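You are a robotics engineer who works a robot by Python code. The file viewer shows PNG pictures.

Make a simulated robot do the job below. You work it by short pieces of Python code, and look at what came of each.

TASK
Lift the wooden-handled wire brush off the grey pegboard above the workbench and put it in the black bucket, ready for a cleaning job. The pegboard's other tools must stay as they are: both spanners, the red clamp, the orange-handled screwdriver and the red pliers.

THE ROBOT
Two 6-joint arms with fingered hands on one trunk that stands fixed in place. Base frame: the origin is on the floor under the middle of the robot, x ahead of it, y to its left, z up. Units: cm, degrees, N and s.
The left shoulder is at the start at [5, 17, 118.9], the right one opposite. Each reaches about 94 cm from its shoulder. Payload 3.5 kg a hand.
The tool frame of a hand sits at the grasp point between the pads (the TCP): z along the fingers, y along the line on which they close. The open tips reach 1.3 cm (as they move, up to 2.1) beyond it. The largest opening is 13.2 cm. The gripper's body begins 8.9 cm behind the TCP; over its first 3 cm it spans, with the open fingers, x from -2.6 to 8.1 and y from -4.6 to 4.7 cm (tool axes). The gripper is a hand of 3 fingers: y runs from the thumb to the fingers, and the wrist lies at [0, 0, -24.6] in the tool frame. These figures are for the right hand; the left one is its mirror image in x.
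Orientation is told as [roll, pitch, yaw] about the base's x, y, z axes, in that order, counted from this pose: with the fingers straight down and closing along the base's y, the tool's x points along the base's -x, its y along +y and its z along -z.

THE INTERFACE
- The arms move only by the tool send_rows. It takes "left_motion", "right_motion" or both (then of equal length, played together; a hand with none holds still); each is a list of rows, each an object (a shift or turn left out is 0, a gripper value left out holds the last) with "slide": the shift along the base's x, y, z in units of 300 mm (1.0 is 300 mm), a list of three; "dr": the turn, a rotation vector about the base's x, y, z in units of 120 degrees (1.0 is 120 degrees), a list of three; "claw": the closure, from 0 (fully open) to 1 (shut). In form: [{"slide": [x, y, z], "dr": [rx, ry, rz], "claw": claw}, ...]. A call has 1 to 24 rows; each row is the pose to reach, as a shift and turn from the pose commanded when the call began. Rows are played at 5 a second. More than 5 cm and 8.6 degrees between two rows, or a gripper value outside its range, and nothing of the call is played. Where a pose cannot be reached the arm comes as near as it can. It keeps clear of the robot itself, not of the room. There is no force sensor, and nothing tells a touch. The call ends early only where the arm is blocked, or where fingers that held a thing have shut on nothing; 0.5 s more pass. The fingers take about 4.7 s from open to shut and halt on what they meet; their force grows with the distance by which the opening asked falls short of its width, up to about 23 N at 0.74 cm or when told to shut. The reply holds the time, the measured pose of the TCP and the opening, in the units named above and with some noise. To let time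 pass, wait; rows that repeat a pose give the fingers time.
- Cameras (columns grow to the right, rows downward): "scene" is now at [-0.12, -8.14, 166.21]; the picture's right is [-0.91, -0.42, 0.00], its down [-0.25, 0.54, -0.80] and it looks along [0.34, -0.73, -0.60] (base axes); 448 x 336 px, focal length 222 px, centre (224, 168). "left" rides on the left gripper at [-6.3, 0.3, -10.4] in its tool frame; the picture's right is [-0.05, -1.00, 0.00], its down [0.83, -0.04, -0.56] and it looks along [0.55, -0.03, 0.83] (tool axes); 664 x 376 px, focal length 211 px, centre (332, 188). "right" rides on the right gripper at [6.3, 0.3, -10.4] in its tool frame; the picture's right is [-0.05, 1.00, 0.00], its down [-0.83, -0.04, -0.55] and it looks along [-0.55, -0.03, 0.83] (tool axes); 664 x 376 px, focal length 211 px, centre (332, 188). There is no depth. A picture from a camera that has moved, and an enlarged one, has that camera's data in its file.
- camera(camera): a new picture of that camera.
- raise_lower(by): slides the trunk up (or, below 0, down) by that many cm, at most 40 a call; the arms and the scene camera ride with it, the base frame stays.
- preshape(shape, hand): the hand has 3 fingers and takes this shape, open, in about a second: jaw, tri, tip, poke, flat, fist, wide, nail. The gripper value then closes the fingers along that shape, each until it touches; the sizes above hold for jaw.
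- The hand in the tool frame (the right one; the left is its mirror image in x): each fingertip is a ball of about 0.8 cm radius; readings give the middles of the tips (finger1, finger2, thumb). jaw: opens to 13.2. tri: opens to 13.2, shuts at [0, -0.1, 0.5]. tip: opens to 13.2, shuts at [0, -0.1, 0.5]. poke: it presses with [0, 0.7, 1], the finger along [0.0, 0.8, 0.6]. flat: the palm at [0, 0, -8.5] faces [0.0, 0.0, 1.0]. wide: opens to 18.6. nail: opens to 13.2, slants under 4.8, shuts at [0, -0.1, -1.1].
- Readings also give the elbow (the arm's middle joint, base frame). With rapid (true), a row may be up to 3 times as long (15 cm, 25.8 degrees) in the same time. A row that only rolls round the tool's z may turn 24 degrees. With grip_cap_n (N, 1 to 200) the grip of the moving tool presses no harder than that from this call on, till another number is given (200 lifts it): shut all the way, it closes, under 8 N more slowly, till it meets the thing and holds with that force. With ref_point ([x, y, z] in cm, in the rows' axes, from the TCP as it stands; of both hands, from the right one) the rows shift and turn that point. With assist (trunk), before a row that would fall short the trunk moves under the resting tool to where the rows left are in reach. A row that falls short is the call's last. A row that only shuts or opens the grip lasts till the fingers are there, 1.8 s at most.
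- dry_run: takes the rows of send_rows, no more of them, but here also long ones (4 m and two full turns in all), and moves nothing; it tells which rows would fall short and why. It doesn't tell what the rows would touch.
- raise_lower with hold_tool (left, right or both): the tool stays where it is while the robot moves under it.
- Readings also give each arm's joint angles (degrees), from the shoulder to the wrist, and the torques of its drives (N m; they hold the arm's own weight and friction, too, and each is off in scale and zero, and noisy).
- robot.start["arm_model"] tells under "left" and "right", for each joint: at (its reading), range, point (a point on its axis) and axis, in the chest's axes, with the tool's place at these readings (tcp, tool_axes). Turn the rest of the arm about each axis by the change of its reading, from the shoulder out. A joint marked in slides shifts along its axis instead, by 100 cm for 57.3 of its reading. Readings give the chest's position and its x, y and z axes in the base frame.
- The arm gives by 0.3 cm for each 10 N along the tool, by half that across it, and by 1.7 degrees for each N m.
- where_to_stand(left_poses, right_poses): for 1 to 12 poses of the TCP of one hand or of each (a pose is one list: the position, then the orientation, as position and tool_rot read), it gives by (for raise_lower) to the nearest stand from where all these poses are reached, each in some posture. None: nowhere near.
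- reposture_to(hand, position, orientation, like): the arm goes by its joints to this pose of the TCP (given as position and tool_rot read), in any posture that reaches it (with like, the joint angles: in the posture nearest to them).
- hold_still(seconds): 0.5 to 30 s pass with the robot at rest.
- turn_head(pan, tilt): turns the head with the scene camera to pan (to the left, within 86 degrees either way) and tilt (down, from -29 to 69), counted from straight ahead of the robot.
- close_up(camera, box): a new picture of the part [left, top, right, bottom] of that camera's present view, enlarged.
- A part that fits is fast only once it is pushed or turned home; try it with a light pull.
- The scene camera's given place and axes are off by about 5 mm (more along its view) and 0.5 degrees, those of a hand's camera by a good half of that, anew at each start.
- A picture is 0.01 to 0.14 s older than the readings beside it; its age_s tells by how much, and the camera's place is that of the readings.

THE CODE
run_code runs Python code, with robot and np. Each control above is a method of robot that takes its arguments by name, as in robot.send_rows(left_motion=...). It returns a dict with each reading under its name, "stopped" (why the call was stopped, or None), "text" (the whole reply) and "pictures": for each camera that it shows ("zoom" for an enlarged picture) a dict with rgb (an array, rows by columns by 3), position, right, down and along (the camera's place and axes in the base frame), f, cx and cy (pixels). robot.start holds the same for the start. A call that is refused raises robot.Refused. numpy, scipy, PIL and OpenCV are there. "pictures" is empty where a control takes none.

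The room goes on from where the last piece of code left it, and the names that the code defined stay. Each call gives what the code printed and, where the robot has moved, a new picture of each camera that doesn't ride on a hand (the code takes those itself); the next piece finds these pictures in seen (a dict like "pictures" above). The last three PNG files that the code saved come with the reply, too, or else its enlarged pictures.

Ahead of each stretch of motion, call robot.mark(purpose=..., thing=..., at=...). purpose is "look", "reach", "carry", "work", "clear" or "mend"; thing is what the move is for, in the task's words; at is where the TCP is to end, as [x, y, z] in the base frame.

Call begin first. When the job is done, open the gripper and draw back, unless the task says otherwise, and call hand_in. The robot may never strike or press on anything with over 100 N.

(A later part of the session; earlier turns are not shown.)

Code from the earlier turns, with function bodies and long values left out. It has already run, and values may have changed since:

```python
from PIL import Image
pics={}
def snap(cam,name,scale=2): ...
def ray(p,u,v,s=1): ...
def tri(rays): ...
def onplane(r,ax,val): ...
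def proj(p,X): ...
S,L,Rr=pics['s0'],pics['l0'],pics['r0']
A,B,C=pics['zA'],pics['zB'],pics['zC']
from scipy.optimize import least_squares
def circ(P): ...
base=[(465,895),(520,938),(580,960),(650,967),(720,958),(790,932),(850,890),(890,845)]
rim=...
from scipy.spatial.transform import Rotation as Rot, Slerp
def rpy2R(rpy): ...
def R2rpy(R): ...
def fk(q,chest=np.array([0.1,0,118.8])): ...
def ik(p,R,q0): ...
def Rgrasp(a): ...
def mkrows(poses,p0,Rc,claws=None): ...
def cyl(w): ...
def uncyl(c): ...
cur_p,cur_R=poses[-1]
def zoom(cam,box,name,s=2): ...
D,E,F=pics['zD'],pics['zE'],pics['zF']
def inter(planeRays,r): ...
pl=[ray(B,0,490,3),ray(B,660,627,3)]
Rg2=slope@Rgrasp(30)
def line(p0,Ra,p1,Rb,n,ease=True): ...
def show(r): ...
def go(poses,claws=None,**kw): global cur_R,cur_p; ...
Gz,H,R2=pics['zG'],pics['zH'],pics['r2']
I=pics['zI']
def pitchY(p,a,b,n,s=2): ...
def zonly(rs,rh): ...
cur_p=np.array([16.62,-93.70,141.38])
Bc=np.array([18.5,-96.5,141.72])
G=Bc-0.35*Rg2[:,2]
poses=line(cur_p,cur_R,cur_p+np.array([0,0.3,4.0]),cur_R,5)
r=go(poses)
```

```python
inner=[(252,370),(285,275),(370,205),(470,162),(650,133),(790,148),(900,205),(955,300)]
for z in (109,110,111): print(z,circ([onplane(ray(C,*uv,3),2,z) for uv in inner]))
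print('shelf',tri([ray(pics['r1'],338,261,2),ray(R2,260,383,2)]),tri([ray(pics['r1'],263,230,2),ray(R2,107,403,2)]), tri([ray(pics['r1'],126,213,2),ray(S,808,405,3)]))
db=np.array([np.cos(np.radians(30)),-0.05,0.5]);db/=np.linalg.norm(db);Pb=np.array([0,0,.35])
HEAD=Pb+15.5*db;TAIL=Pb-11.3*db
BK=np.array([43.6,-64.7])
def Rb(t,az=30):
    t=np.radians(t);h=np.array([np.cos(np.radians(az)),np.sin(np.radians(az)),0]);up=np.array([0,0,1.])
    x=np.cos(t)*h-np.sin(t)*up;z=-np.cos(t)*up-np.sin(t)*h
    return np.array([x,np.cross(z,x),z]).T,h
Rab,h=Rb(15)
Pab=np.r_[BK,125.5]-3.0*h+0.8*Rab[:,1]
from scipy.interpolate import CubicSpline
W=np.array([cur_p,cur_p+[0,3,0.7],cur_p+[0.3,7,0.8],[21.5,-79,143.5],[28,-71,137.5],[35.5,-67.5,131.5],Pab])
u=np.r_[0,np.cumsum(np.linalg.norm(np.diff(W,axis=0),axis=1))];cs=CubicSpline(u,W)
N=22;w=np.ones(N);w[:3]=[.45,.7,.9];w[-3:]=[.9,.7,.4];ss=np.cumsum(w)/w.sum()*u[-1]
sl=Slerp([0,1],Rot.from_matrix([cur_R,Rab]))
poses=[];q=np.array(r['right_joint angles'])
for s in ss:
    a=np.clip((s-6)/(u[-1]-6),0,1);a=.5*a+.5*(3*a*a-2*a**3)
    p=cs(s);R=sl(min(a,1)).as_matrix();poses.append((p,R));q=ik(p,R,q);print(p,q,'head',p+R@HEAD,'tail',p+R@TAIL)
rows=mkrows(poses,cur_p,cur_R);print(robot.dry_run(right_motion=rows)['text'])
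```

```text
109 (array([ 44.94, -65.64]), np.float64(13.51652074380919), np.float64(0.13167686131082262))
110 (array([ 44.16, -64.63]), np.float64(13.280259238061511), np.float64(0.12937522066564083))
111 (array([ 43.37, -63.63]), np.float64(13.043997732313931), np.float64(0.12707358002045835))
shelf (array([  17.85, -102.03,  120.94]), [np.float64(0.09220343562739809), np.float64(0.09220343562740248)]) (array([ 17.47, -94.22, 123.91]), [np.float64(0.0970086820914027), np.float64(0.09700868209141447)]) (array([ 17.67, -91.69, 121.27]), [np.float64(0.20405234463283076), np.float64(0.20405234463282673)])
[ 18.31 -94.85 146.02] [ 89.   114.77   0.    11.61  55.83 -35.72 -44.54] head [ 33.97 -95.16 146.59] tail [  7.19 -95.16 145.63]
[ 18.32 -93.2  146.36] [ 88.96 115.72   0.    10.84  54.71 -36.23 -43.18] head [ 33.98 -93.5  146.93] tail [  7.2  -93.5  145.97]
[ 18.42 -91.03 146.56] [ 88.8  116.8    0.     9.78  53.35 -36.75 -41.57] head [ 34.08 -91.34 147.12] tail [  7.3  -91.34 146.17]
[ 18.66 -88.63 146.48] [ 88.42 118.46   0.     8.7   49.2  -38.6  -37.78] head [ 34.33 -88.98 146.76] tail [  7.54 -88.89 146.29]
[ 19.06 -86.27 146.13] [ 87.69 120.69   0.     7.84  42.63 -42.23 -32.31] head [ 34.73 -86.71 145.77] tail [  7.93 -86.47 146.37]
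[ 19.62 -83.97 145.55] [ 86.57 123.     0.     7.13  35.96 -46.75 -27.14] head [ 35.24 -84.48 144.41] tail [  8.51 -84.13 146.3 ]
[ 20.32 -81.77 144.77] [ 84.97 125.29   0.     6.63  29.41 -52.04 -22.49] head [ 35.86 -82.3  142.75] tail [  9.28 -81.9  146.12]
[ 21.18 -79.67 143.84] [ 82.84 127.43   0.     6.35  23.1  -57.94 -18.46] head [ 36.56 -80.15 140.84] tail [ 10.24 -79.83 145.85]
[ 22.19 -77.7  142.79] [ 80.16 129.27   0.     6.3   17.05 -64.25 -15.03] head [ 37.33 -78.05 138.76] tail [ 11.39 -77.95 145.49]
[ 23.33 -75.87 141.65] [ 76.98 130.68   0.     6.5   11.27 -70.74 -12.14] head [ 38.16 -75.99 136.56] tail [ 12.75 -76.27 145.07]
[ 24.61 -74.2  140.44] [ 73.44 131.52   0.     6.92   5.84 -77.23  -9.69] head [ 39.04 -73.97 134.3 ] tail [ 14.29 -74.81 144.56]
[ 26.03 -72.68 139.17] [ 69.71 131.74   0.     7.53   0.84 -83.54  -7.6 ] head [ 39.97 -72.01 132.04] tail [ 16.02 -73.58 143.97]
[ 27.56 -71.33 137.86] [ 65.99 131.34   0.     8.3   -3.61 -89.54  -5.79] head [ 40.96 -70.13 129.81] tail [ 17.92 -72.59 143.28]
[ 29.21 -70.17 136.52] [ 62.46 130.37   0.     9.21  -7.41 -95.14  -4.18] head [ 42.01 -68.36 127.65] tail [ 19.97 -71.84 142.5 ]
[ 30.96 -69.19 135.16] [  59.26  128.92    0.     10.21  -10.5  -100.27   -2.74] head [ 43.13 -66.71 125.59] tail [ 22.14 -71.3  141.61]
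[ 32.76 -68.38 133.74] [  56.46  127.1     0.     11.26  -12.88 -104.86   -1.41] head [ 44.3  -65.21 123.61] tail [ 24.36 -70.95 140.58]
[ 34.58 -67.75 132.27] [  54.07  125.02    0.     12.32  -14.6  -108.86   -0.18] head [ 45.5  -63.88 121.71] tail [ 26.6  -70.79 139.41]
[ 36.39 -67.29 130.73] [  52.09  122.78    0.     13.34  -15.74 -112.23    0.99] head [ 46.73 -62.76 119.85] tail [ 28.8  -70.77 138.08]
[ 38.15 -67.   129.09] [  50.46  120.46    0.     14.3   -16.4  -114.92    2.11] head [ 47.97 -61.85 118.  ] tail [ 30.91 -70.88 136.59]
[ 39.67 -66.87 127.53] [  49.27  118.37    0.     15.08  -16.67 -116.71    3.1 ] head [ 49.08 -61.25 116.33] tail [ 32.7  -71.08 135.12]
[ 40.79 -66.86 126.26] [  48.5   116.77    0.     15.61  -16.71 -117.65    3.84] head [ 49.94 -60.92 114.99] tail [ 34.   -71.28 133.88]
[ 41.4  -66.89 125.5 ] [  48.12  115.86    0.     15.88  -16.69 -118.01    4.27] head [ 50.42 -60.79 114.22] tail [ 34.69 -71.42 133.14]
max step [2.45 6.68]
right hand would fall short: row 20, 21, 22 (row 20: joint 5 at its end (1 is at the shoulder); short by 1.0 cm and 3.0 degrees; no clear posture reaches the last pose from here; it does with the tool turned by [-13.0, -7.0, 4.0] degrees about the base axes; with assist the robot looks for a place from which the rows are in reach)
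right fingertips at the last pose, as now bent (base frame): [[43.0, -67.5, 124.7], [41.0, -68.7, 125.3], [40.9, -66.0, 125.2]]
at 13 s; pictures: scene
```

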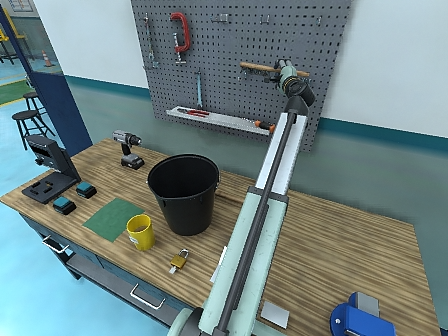

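```python
def Rb2(t,roll,az=30):
    R,h=Rb(t,az);return R@Rot.from_rotvec(db*np.radians(roll)).as_matrix()
for ro in (-16,16):
    R=Rb2(15,ro);print(ro,ik(Pab,R,q))
ro=min((-16,16),key=lambda ro:abs(ik(Pab,Rb2(15,ro),q)[5]))
Rab=Rb2(15,ro)
W=np.array([cur_p,cur_p+[0,3,0.7],cur_p+[0.4,7,0.8],[22.3,-80.5,143.3],[29,-73.5,137.5],[36,-69,131.3],Pab])
u=np.r_[0,np.cumsum(np.linalg.norm(np.diff(W,axis=0),axis=1))];cs=CubicSpline(u,W)
N=20;w=np.ones(N);w[:3]=[.45,.7,.9];w[-3:]=[.9,.7,.4];ss=np.cumsum(w)/w.sum()*u[-1]
sl=Slerp([0,1],Rot.from_matrix([cur_R,Rab]))
poses=[];q=np.array(r['right_joint angles'])
for s in ss:
    a=np.clip((s-6)/(u[-1]-6),0,1);a=.6*a+.4*(3*a*a-2*a**3)
    p=cs(s);R=sl(min(a,1)).as_matrix();poses.append((p,R));q=ik(p,R,q);print(p,q,'head',p+R@HEAD,'tail',p+R@TAIL)
rows=mkrows(poses,cur_p,cur_R);print(robot.dry_run(right_motion=rows)['text'])
```

```text
-16 [  47.81  117.76    0.     12.73  -16.15 -106.08   -3.76]
16 [  49.35  113.48    0.     18.71  -14.97 -129.2    12.62]
[ 18.31 -94.79 146.03] [ 89.   114.81   0.    11.58  55.79 -35.74 -44.49] head [ 33.97 -95.09 146.59] tail [  7.19 -95.09 145.64]
[ 18.32 -93.01 146.39] [ 88.95 115.82   0.    10.75  54.59 -36.28 -43.03] head [ 33.99 -93.31 146.96] tail [  7.2  -93.31 146.  ]
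[ 18.47 -90.68 146.58] [ 88.74 116.98   0.     9.6   53.09 -36.81 -41.28] head [ 34.14 -90.98 147.15] tail [  7.35 -90.98 146.2 ]
[ 18.88 -88.14 146.41] [ 88.21 118.9    0.     8.54  47.89 -39.43 -36.95] head [ 34.56 -88.46 146.48] tail [  7.76 -88.43 146.35]
[ 19.59 -85.73 145.82] [ 87.19 121.06   0.     7.69  41.28 -43.38 -32.03] head [ 35.25 -86.05 145.09] tail [  8.48 -86.03 146.31]
[ 20.56 -83.47 144.93] [ 85.63 123.1    0.     7.01  34.69 -47.91 -27.59] head [ 36.15 -83.73 143.28] tail [  9.49 -83.8  146.04]
[ 21.73 -81.37 143.83] [ 83.5  124.98   0.     6.53  28.22 -52.92 -23.69] head [ 37.18 -81.51 141.16] tail [ 10.76 -81.78 145.63]
[ 23.05 -79.45 142.61] [ 80.85 126.62   0.     6.31  21.97 -58.34 -20.35] head [ 38.28 -79.38 138.88] tail [ 12.23 -80.   145.14]
[ 24.49 -77.69 141.34] [ 77.74 127.93   0.     6.34  16.   -64.02 -17.53] head [ 39.41 -77.33 136.52] tail [ 13.88 -78.44 144.61]
[ 26.03 -76.09 140.02] [ 74.26 128.81   0.     6.59  10.38 -69.79 -15.18] head [ 40.53 -75.34 134.12] tail [ 15.69 -77.1  144.02]
[ 27.64 -74.61 138.65] [ 70.58 129.18   0.     7.03   5.16 -75.48 -13.22] head [ 41.65 -73.39 131.71] tail [ 17.64 -75.94 143.35]
[ 29.32 -73.25 137.23] [ 66.84 129.03   0.     7.61   0.45 -80.98 -11.58] head [ 42.75 -71.47 129.34] tail [ 19.71 -74.96 142.57]
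[ 31.04 -71.98 135.76] [ 63.21 128.39   0.     8.31  -3.7  -86.17 -10.18] head [ 43.84 -69.59 127.03] tail [ 21.86 -74.11 141.69]
[ 32.79 -70.82 134.25] [ 59.81 127.31   0.     9.07  -7.24 -90.95  -8.96] head [ 44.91 -67.78 124.78] tail [ 24.06 -73.39 140.66]
[ 34.55 -69.77 132.66] [ 56.71 125.85   0.     9.86 -10.13 -95.24  -7.86] head [ 45.98 -66.06 122.6 ] tail [ 26.29 -72.79 139.49]
[ 36.3  -68.85 131.01] [ 53.97 124.09   0.    10.65 -12.42 -98.96  -6.83] head [ 47.06 -64.48 120.48] tail [ 28.5  -72.31 138.15]
[ 38.04 -68.05 129.27] [  51.58  122.11    0.     11.41  -14.14 -102.05   -5.83] head [ 48.17 -63.06 118.39] tail [ 30.67 -71.94 136.64]
[ 39.58 -67.46 127.62] [  49.73  120.2     0.     12.05  -15.26 -104.24   -4.92] head [ 49.18 -61.95 116.52] tail [ 32.56 -71.69 135.15]
[ 40.75 -67.08 126.29] [  48.46  118.66    0.     12.5   -15.88 -105.52   -4.19] head [ 50.   -61.22 115.06] tail [ 33.97 -71.54 133.9 ]
[ 41.4  -66.89 125.5 ] [  47.81  117.76    0.     12.73  -16.15 -106.08   -3.76] head [ 50.47 -60.86 114.22] tail [ 34.75 -71.48 133.15]
max step [2.65 6.26]
every row is in reach
right fingertips at the last pose, as now bent (base frame): [[43.2, -67.3, 125.0], [41.3, -68.7, 125.6], [40.7, -66.2, 125.0]]
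at 13 s; pictures: scene
```

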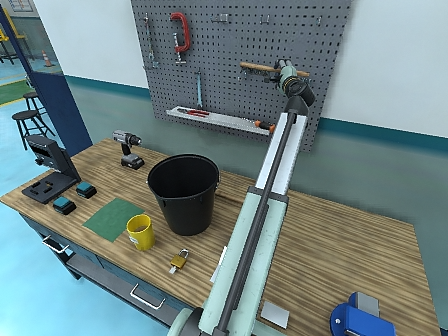

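```python
robot.mark(purpose='carry',thing='wooden-handled wire brush',at=[41.6,-66.8,97.5])
r=go(poses)
snap('right','r5');zoom('scene',[110,100,290,240],'zM',3)
```

```text
max step [2.65 6.26]
stopped None
time 17.1
right_position [41.58, -66.8, 125.35]
right_tool_rot [11.7, -15.0, -141.6]
right_opening 0.99
right_fingertips [[1.21, 1.14, 0.52], [-1.13, 1.16, 0.49], [0.02, -1.25, 0.26]]
right_joint angles [47.6, 117.7, 0.0, 12.8, -16.2, -106.1, -3.6]
right_joint torques [2.0, 11.64, 0.61, 12.78, 0.11, 0.21, 0.13]
chest position [0.01, -0.15, 118.81]
cmd [ 41.4  -66.89 125.5 ] [  11.71  -15.02 -141.71]
r5 {'position': [47.32, -60.18, 133.71], 'right': [0.608, -0.766, 0.209], 'down': [-0.617, -0.29, 0.732], 'along': [-0.5, -0.574, -0.649], 'f': 211.3, 'cx': 332.0, 'cy': 188.0, 'age_s': 0.047}
zM (448, 336) [ -0.16  -8.24 166.21] 533.0
at 17 s; pictures: scene, r5.png, zM.png
```

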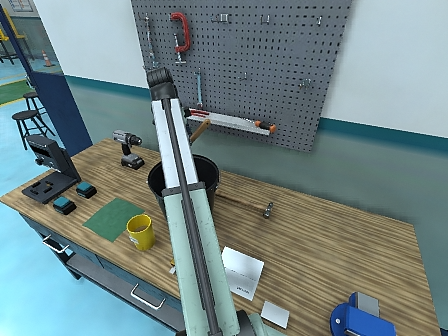

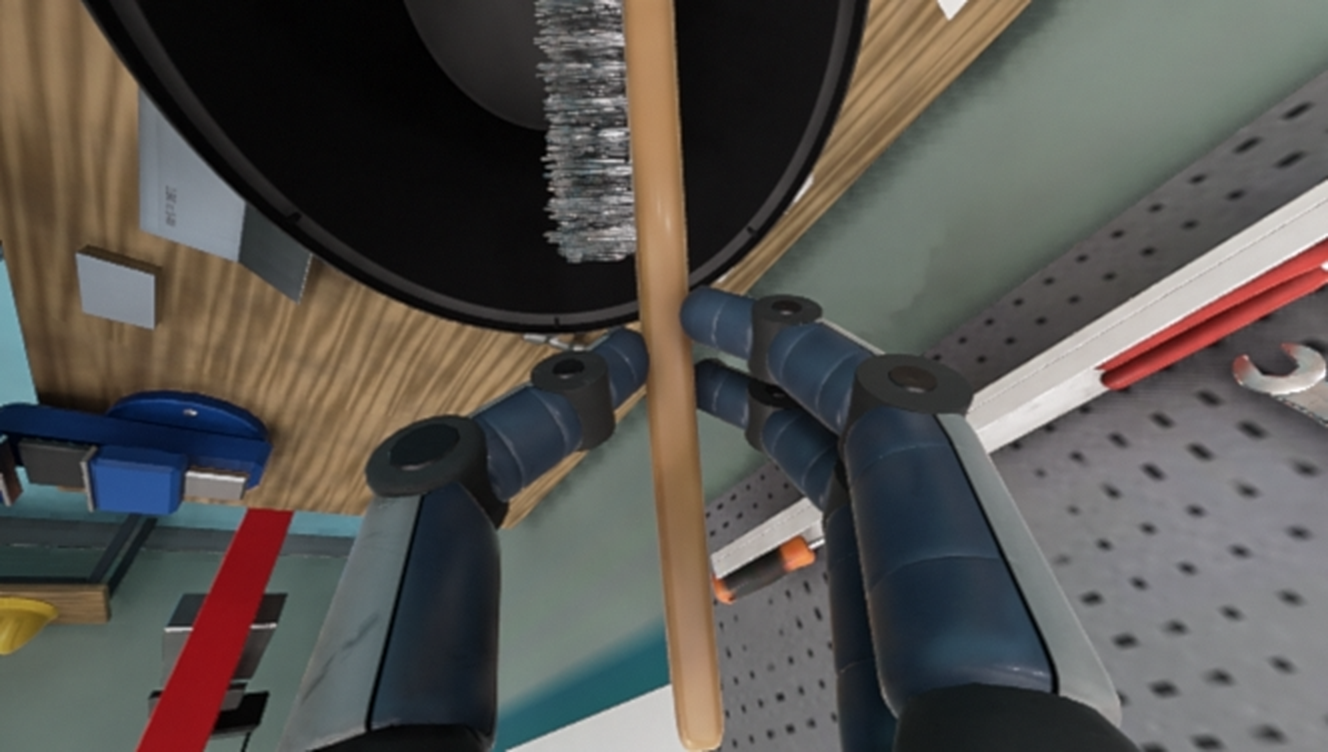

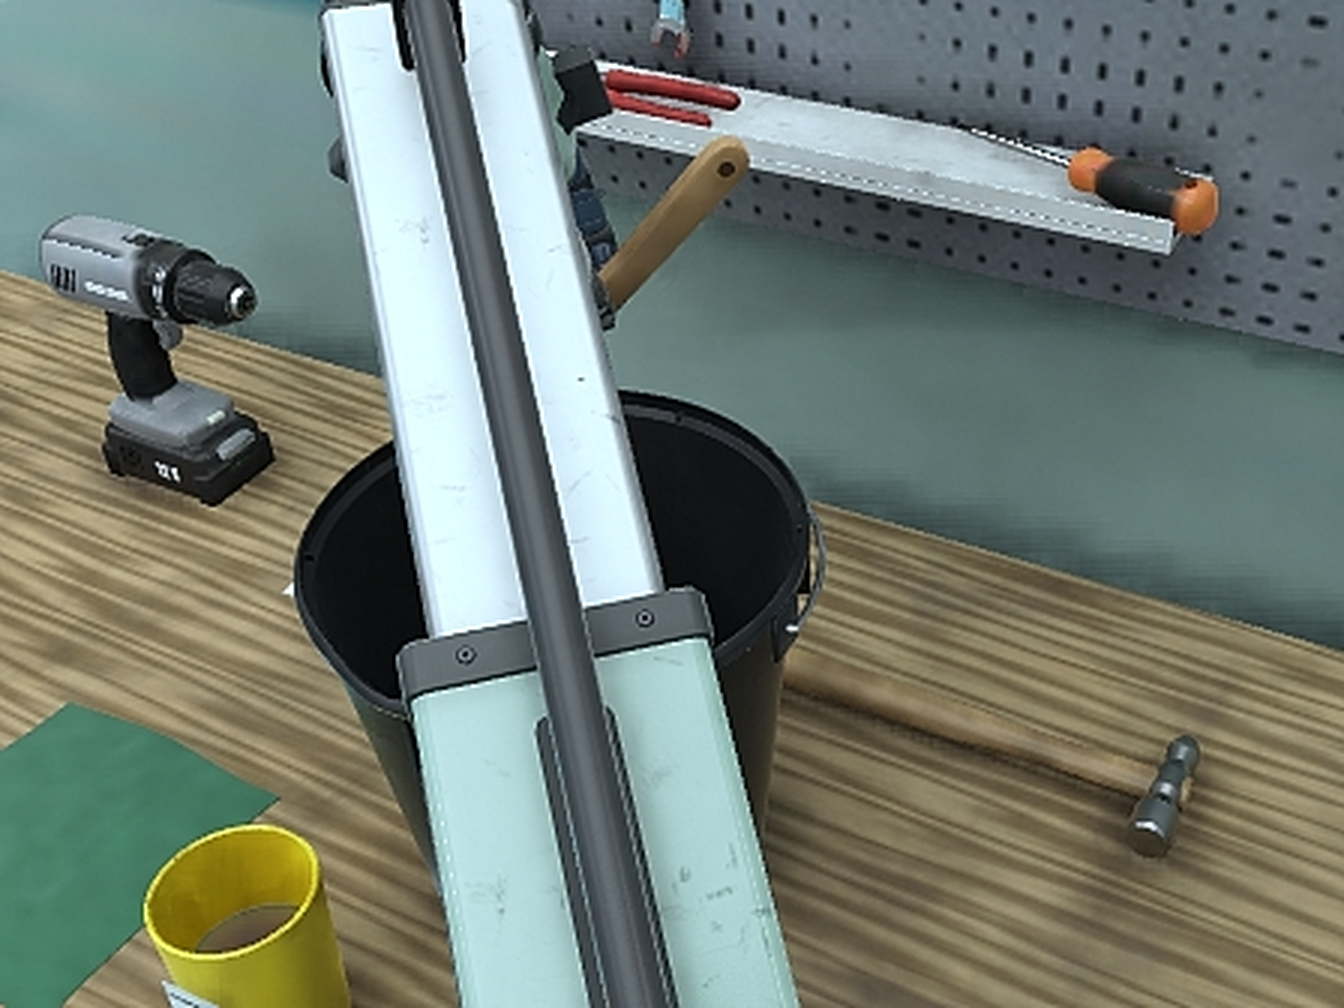

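```python
R5=pics['r5'];M=pics['zM']
rim5=[(85,5),(140,88),(200,160),(260,217),(330,268),(410,308),(500,331),(590,331),(740,266),(800,195),(845,95),(867,10)]
for z in (109,110,111,112): print(z,circ([onplane(ray(R5,*uv,2),2,z) for uv in rim5]))
print('tail',tri([ray(R5,700,751,2),ray(M,738,140,3)]))
Rm=rpy2R(r['right_tool_rot']);pm=R5['position']-Rm@np.array([6.3,.3,-10.4]);print(pm)
T=tri([ray(R5,700,751,2),ray(M,738,140,3)])[0];print(Rm.T@(T-pm),TAIL)
print(proj(M,pm+Rm@TAIL)*3,proj(R5,pm+Rm@TAIL)*2,proj(R5,pm+Rm@HEAD)*2)
def bright(name,g=0.5,s=2):
    a=(255*(pics[name]['rgb']/255.)**g).astype(np.uint8);im=Image.fromarray(a);im=im.resize((im.width*s,im.height*s),Image.LANCZOS);im.save(name+'b.png');return im
from PIL import ImageDraw
im=bright('r5');d=ImageDraw.Draw(im)
for rad,z,col in [(10.2,85.6,'red'),(13.2,110,'yellow')]:
    for a in np.radians(np.arange(0,360,8)):
        u_,v_=proj(R5,[BK[0]+rad*np.cos(a),BK[1]+rad*np.sin(a),z])*2;d.ellipse([u_-2,v_-2,u_+2,v_+2],fill=col)
im.save('r5b.png')
```

```text
109 (array([ 42.47, -63.28]), np.float64(16.402087953918034), np.float64(0.1256552779120674))
110 (array([ 42.66, -63.15]), np.float64(15.73830454825238), np.float64(0.12057007848223619))
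111 (array([ 42.86, -63.03]), np.float64(15.074521142586763), np.float64(0.11548487905240869))
112 (array([ 43.05, -62.9 ]), np.float64(14.41073773692114), np.float64(0.11039967962258593))
tail (array([ 35.  , -71.15, 133.73]), [np.float64(0.22559623886246785), np.float64(0.22559623886246857)])
[ 41.6  -67.03 125.44]
[-9.61  0.36 -6.05] [-9.77  0.56 -5.29]
[743.47 143.91] [700.18 713.31] [ 610.7  -218.32]
at 17 s; pictures: r5b.png
```

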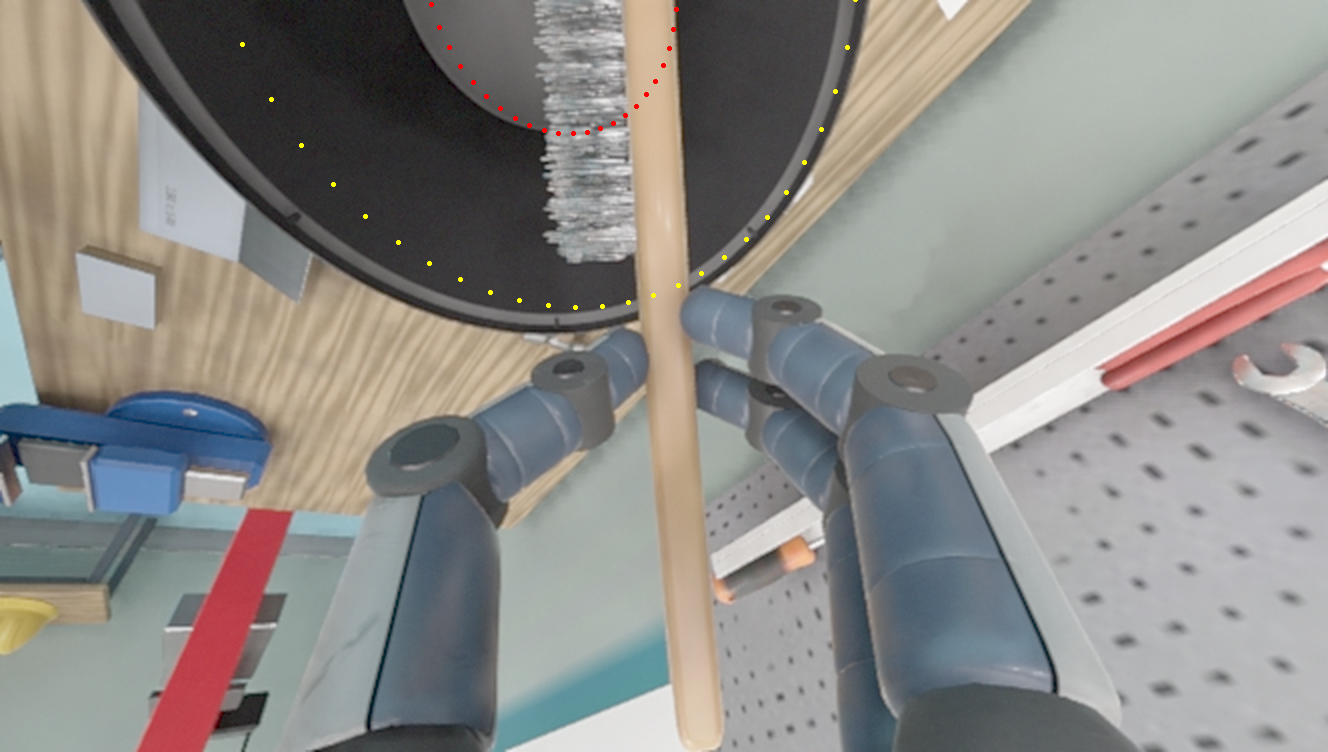

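```python
zoom('right',[180,0,313,75],'zN');bright('zN')
zoom('right',[20,30,260,166],'zO')
print('card',tri([ray(R5,298,301,2),ray(S,795,787,3)]),tri([ray(R5,238,262,2),ray(S,795,787,3)]),tri([ray(R5,238,262,2),ray(S,778,843,3)]),tri([ray(R5,140,229,2),ray(S,755,899,3)]))
print('box',tri([ray(R5,154,328,2),ray(S,868,936,3)]),tri([ray(R5,155,275,2),ray(S,797,902,3)]),tri([ray(R5,78,253,2),ray(S,782,948,3)]))
print('rib',tri([ray(R5,557,321,2),ray(C,966,303,3)]),tri([ray(R5,752,232,2),ray(C,790,137,3)]))
```

```text
zN (664, 376) [ 47.32 -60.18 133.71] 1054.9
zO (664, 376) [ 47.32 -60.18 133.71] 584.2
card (array([  5.32, -54.1 ,  90.2 ]), [np.float64(0.468183850418195), np.float64(0.4681838504182075)]) (array([  6.77, -50.93,  91.63]), [np.float64(3.003055728564244), np.float64(3.003055728564247)]) (array([  5.31, -48.31,  87.23]), [np.float64(0.4512348886657653), np.float64(0.4512348886657638)]) (array([  5.65, -41.39,  87.4 ]), [np.float64(0.33152028693403224), np.float64(0.3315202869340398)])
box (array([ -6.4 , -42.65,  88.43]), [np.float64(0.19530885466484163), np.float64(0.19530885466483322)]) (array([  1.31, -42.7 ,  88.32]), [np.float64(0.2627524451992875), np.float64(0.26275244519928226)]) (array([  1.41, -37.78,  88.43]), [np.float64(0.202725411745356), np.float64(0.20272541174534792)])
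rib (array([ 31.46, -69.67, 111.72]), [np.float64(0.054489648262625145), np.float64(0.05448964826258872)]) (array([ 43.06, -76.72, 111.52]), [np.float64(0.058811576391845165), np.float64(0.05881157639184158)])
at 17 s; pictures: zN.png, zNb.png, zO.png
```

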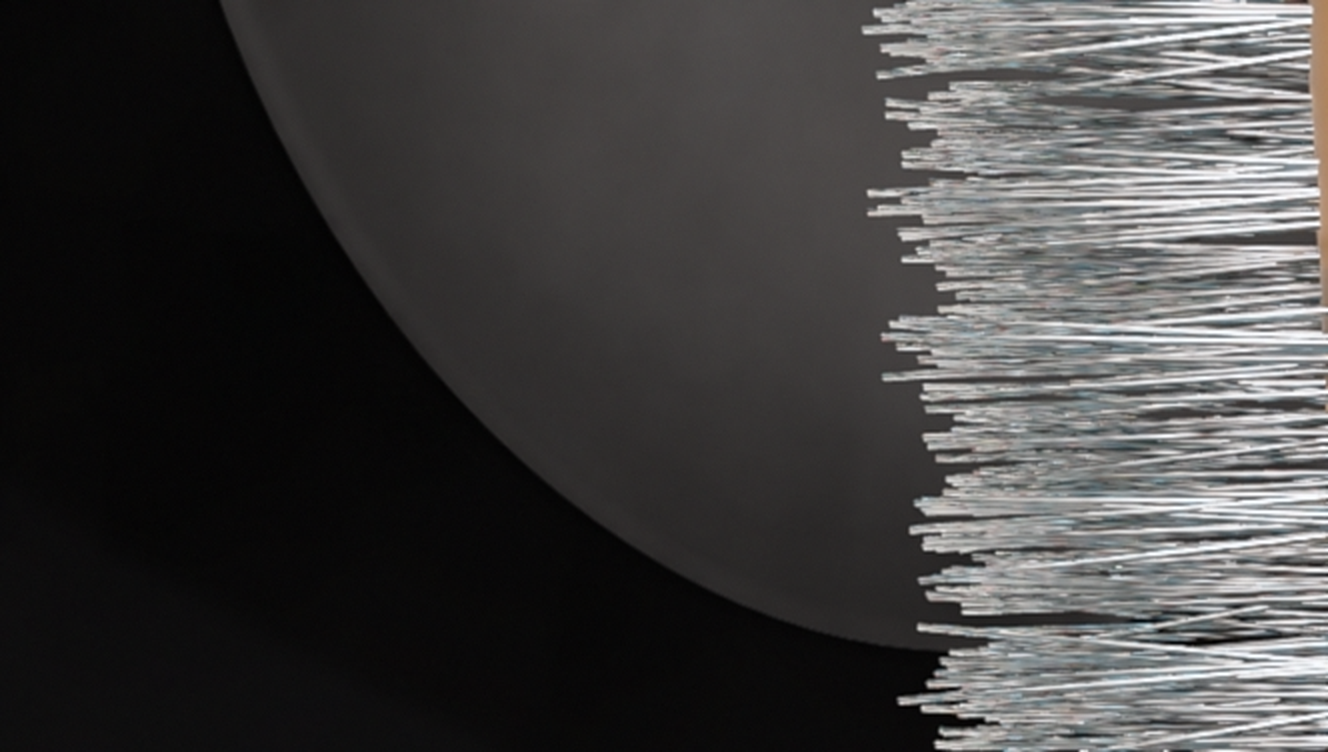

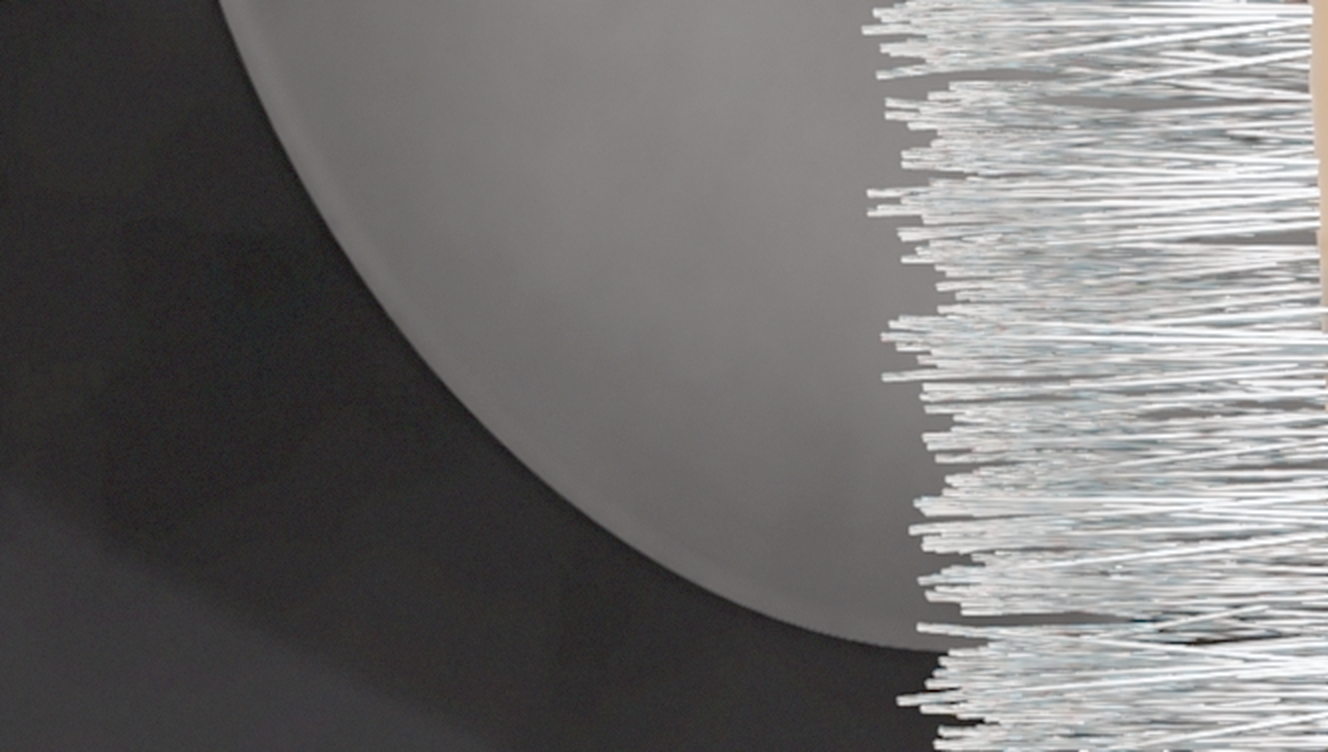

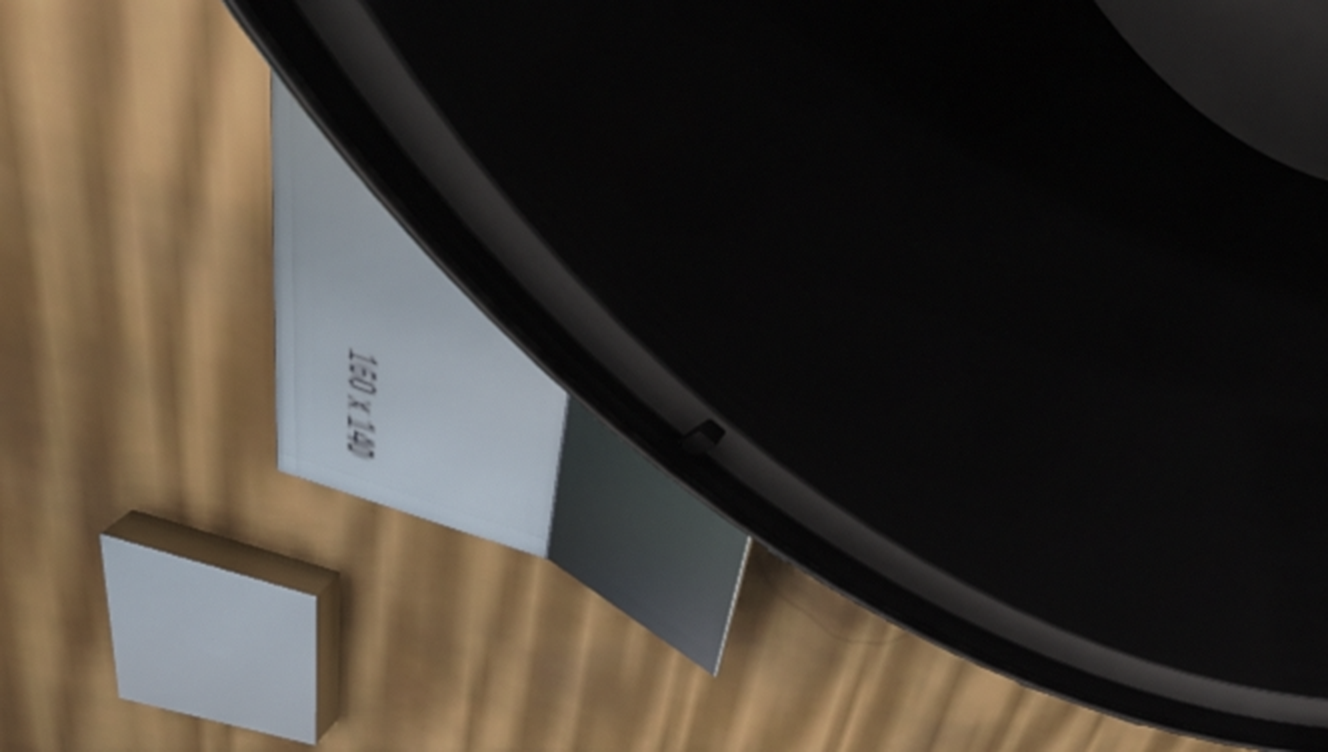

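```python
Nn,O=pics['zN'],pics['zO']
matches=[
[('s0',340,726,3),('r0',358,172,2)],[('s0',434,635,3),('r0',77,179,2),('zC',203,698,3)],[('s0',248,674,3),('r0',443,403,2)],[('zM',70,703,3),('r0',243,406,2)],[('s0',325,413,3),('r0',187,671,2)],
[('s1',0,599,3),('r0',597,660,2)],
[('s0',795,787,3),('zO',716,677,2)],[('s0',755,899,3),('zO',279,469,2)],[('s0',868,936,3),('zO',315,744,2)],[('s0',797,902,3),('zO',317,597,2)],[('s0',782,948,3),('zO',101,534,2)],
[('r5',557,321,2),('zC',966,303,3)],[('r5',752,232,2),('zC',790,137,3)],
[('zB',745,445,3),('zD',783,167,2),('zH',842,294,2)],[('zB',997,470,3),('zD',798,521,2),('zH',878,582,2)],[('zB',694,610,3),('zD',796,345,2),('zI',858,260,2)],[('zB',860,630,3),('zD',809,660,2),('zI',916,690,2)],
[('s0',1240,675,3),('r5',505,530,2)]]
scn={'s0','s1','zA','zB','zC','zJ','zK','zL','zM'}
def adj(name,x):
    p=dict(pics[name]);e=x[:6] if name in scn else x[6:12]
    Rc=np.array([p['right'],p['down'],p['along']]).T;R2_=Rc@Rot.from_rotvec(np.radians(e[3:])).as_matrix()
    p['position']=p['position']+Rc@e[:3];p['right'],p['down'],p['along']=R2_.T;return p
def res(x,verbose=False):
    out=list(x/np.array([.4,.4,.6,.4,.4,.4,.2,.2,.3,.25,.25,.25]))
    for m in matches:
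        rs=[ray(adj(n,x),u_,v_,s) for n,u_,v_,s in m];X,e=tri(rs)
        if verbose: print(X,np.array(e))
        for (o,d),(n,*_) in zip(rs,m):
            sig=np.hypot(.07,np.linalg.norm(X-o)*np.hypot(.6/pics[n]['f'],.001));out+=list(np.cross(X-o,d)/sig)
    R2m=rpy2R([92.3,4.4,-150]);p2=np.array([16.63,-93.72,141.38])
    for t,uv,uv2 in [([1.19,3.26,.52],(953,482),(524,453)),([0.02,-3.4,.38],(378,600),(505,850))]:
        X=p2+R2m@np.array(t)
        o,d=ray(adj('zG',x),*uv,2);out+=list(np.cross(X-o,d)/.08)
        o,d=ray(adj('zJ',x),*uv2,3);out+=list(np.cross(X-o,d)/.15)
    return np.array(out)
sol=least_squares(res,np.zeros(12),loss='soft_l1');X_=sol.x;print(X_);res(X_,True)
floor=[(220,0),(262,100),(320,215),(400,325),(500,440),(620,540),(760,615),(900,648)]
for z in (86,87,88,89): print(z,'floor',circ([onplane(ray(adj('zN',X_),*uv,2),2,z) for uv in floor]),'base',circ([onplane(ray(adj('zC',X_),*uv,3),2,z) for uv in base]))
for z in (111,112,113): print(z,circ([onplane(ray(adj('r5',X_),*uv,2),2,z) for uv in rim5]),circ([onplane(ray(adj('zC',X_),*uv,3),2,z) for uv in rim]))
T=tri([ray(adj('r5',X_),700,751,2),ray(adj('zM',X_),738,140,3)]);print(T,Rm.T@(T[0]-pm))
```

```text
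[ 0.3   0.09 -0.87 -0.17 -0.31  0.45  0.   -0.13  0.04  0.09 -0.22 -0.07]
[ 65.16 -37.88  86.81] [0.06 0.06]
[ 64.45 -56.7   87.12] [0.34 0.13 0.29]
[ 84.75 -38.73  86.91] [0.02 0.02]
[ 84.3  -57.94  86.75] [0.06 0.06]
[ 139.29 -102.46   86.39] [0.07 0.07]
[137.97 -32.    86.63] [0.2 0.2]
[  5.09 -53.69  89.98] [0.05 0.05]
[  5.53 -40.84  86.96] [0.06 0.06]
[ -6.62 -42.06  88.08] [0.09 0.09]
[  1.14 -42.1   87.97] [0. 0.]
[  1.27 -37.12  88.1 ] [0.02 0.02]
[ 31.53 -69.46 111.51] [0.06 0.06]
[ 43.15 -76.41 111.47] [0.04 0.04]
[   9.87 -102.33  142.08] [0.01 0.03 0.02]
[   6.3  -102.31  142.09] [0.02 0.02 0.03]
[  9.19 -94.16 141.97] [0.02 0.02 0.03]
[  6.99 -94.13 141.98] [0.02 0.02 0.02]
[-48.66 -99.28  87.23] [0.15 0.15]
86 floor (array([ 43.12, -62.72]), np.float64(10.309377536041827), np.float64(0.026065991804043835)) base (array([ 43.56, -63.42]), np.float64(10.65514431288315), np.float64(0.014858445096205269))
87 floor (array([ 43.21, -62.67]), np.float64(10.092722414870945), np.float64(0.02551820600484888)) base (array([ 43.02, -62.72]), np.float64(10.523047382247727), np.float64(0.014674237831282006))
88 floor (array([ 43.3 , -62.62]), np.float64(9.876067293699549), np.float64(0.024970420205656114)) base (array([ 42.47, -62.03]), np.float64(10.390950451611394), np.float64(0.014490030566361216))
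89 floor (array([ 43.39, -62.56]), np.float64(9.659412172526945), np.float64(0.024422634406465218)) base (array([ 41.92, -61.34]), np.float64(10.258853520975316), np.float64(0.014305823301440252))
111 (array([ 42.92, -62.86]), np.float64(14.986608971105744), np.float64(0.11380000413643389)) (array([ 44.1 , -64.05]), np.float64(14.449174677224445), np.float64(0.18901592529466746))
112 (array([ 43.12, -62.74]), np.float64(14.323023050419215), np.float64(0.1087611003615122)) (array([ 43.3 , -63.04]), np.float64(14.189584844713707), np.float64(0.18562011802641695))
113 (array([ 43.32, -62.62]), np.float64(13.659437129732805), np.float64(0.10372219658659144)) (array([ 42.49, -62.02]), np.float64(13.929995012202793), np.float64(0.18222431075817047))
(array([ 35.05, -71.13, 133.6 ]), [np.float64(0.19491619590077194), np.float64(0.1949161959007537)]) [-9.53  0.35 -5.94]
at 17 s; pictures: none, as the robot has not moved
```

```python
BK=np.array([43.15,-62.8])
db=np.array([np.cos(np.radians(31.5)),-0.04,np.sin(np.radians(31.5))]);db/=np.linalg.norm(db)
HEAD=Pb+15.5*db;TAIL=Pb-11.3*db
cur_p=np.array([41.55,-66.9,125.42])
Rf=Rb2(7.5,-9);dw=Rf@db;hh=np.array([dw[0],dw[1],0]);hh/=np.linalg.norm(hh);lat=np.array([hh[1],-hh[0],0])
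print('angle',np.degrees(np.arcsin(-dw[2])))
Hf=np.r_[BK,88.6]+8.9*hh+0.7*lat;Pf=Hf-Rf@HEAD
H0=cur_p+cur_R@HEAD
N=15;w=np.ones(N);w[:2]=[.5,.8];w[-5:]=[.85,.65,.45,.3,.15];ss=np.cumsum(w)/w.sum()
sl=Slerp([0,1],Rot.from_matrix([cur_R,Rf]));poses=[];q=np.array(r['right_joint angles'])
for s in ss:
    s=min(s,1);R=sl(s**2.2).as_matrix();Hh=H0+(Hf-H0)*s;Hh[:2]=(H0+(Hf-H0)*(1-(1-s)**2))[:2];p=Hh-R@HEAD
    poses.append((p,R));q=ik(p,R,q);T_=p+R@TAIL
    print(p,q,'head r,z %.1f %.1f'%(np.linalg.norm(Hh[:2]-BK),Hh[2]),'tail r,z %.1f %.1f wall %.1f'%(np.linalg.norm(T_[:2]-BK),T_[2],10.05+.13*(T_[2]-87.3)))
rows=mkrows(poses,cur_p,cur_R);print(robot.dry_run(right_motion=rows)['text'])
```

```text
angle 38.96293642108005
[ 41.59 -66.68 124.34] [  47.53  116.85    0.     12.41  -16.13 -105.28   -3.24] head r,z 7.6 112.8 tail r,z 11.6 132.2 wall 15.9
[ 41.64 -66.35 122.6 ] [  47.29  115.52    0.     11.87  -16.04 -104.1    -2.6 ] head r,z 7.8 111.1 tail r,z 11.3 130.4 wall 15.7
[ 41.68 -65.98 120.41] [  47.06  113.79    0.     11.25  -15.84 -102.6    -1.78] head r,z 8.0 108.9 tail r,z 11.1 128.2 wall 15.4
[ 41.7  -65.67 118.2 ] [  46.93  111.97    0.     10.69  -15.52 -101.07   -0.95] head r,z 8.1 106.8 tail r,z 10.9 126.0 wall 15.1
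[ 41.7  -65.4  115.97] [ 46.89 110.07   0.    10.19 -15.1  -99.51  -0.12] head r,z 8.3 104.6 tail r,z 10.7 123.7 wall 14.8
[ 41.68 -65.19 113.72] [ 46.96 108.1    0.     9.76 -14.56 -97.93   0.69] head r,z 8.5 102.4 tail r,z 10.7 121.4 wall 14.5
[ 41.63 -65.04 111.45] [ 47.14 106.06   0.     9.4  -13.89 -96.33   1.48] head r,z 8.6 100.3 tail r,z 10.7 119.0 wall 14.2
[ 41.55 -64.93 109.15] [ 47.43 103.96   0.     9.11 -13.09 -94.72   2.23] head r,z 8.7 98.1 tail r,z 10.8 116.6 wall 13.9
[ 41.45 -64.87 106.83] [ 47.83 101.79   0.     8.89 -12.17 -93.1    2.93] head r,z 8.8 95.9 tail r,z 10.9 114.2 wall 13.5
[ 41.32 -64.87 104.47] [ 48.33  99.57   0.     8.75 -11.11 -91.49   3.55] head r,z 8.9 93.8 tail r,z 11.2 111.7 wall 13.2
[ 41.19 -64.9  102.44] [ 48.85  97.64   0.     8.7  -10.11 -90.12   4.01] head r,z 8.9 92.0 tail r,z 11.4 109.5 wall 12.9
[ 41.07 -64.95 100.88] [ 49.31  96.15   0.     8.69  -9.27 -89.09   4.31] head r,z 8.9 90.5 tail r,z 11.6 107.8 wall 12.7
[ 40.99 -64.99  99.79] [ 49.64  95.11   0.     8.71  -8.66 -88.39   4.5 ] head r,z 8.9 89.6 tail r,z 11.8 106.6 wall 12.6
[ 40.93 -65.02  99.06] [ 49.88  94.41   0.     8.73  -8.23 -87.92   4.61] head r,z 8.9 88.9 tail r,z 11.9 105.9 wall 12.5
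[ 40.9  -65.04  98.69] [ 50.01  94.06   0.     8.75  -8.02 -87.69   4.66] head r,z 8.9 88.6 tail r,z 12.0 105.5 wall 12.4
max step [2.36 1.32]
every row is in reach
right fingertips at the last pose, as now bent (base frame): [[42.5, -65.5, 98.3], [40.6, -66.9, 98.6], [40.2, -64.2, 98.3]]
at 17 s; pictures: scene
```

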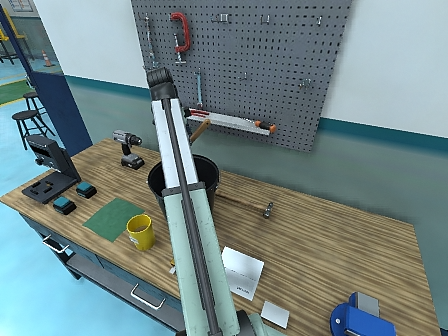

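```python
Sa=adj('s0',X_)
for w_ in (4,4.5,5,5.5):
    print(w_,onplane(ray(Sa,300,718,3),1,-17-w_),onplane(ray(Sa,172,832,3),1,-17+w_),onplane(ray(Sa,215,888,3),1,-17+w_))
print([118.9+(x-5)*np.tan(np.radians(12.3)) for x in (30,35,40)])
```

```text
4 [ 32.68 -21.   129.66] [ 35.67 -13.   126.79] [ 37.85 -13.   117.14]
4.5 [ 33.93 -21.5  128.29] [ 32.31 -12.5  130.47] [ 34.29 -12.5  121.72]
5 [ 35.17 -22.   126.91] [ 28.95 -12.   134.16] [ 30.73 -12.   126.3 ]
5.5 [ 36.42 -22.5  125.53] [ 25.59 -11.5  137.84] [ 27.16 -11.5  130.87]
[np.float64(124.35088151077572), np.float64(125.44105781293086), np.float64(126.53123411508601)]
at 17 s; pictures: none, as the robot has not moved
```

```python
robot.mark(purpose='carry',thing='wooden-handled wire brush',at=Pf.tolist())
r=go(poses)
snap('right','r6');bright('r6');zoom('scene',[110,120,290,260],'zP',3)
```

```text
max step [2.36 1.32]
stopped None
time 21.3
right_position [40.96, -65.16, 98.87]
right_tool_rot [6.9, -7.5, -145.2]
right_opening 0.99
right_fingertips [[1.21, 1.14, 0.52], [-1.13, 1.16, 0.49], [0.02, -1.25, 0.26]]
right_joint angles [49.9, 94.3, 0.0, 8.8, -8.0, -88.1, 4.7]
right_joint torques [2.85, 11.96, 0.46, 1.48, 0.15, 0.1, -0.02]
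chest position [0.01, -0.15, 118.81]
cmd [ 40.9  -65.04  98.69] [   7.05   -7.43 -145.25]
r6 {'position': [46.72, -60.05, 108.32], 'right': [0.535, -0.835, 0.126], 'down': [-0.681, -0.339, 0.649], 'along': [-0.5, -0.433, -0.75], 'f': 211.3, 'cx': 332.0, 'cy': 188.0, 'age_s': 0.042}
zP (448, 336) [ -0.16  -8.24 166.21] 533.0
at 21 s; pictures: scene, r6.png, r6b.png, zP.png
```

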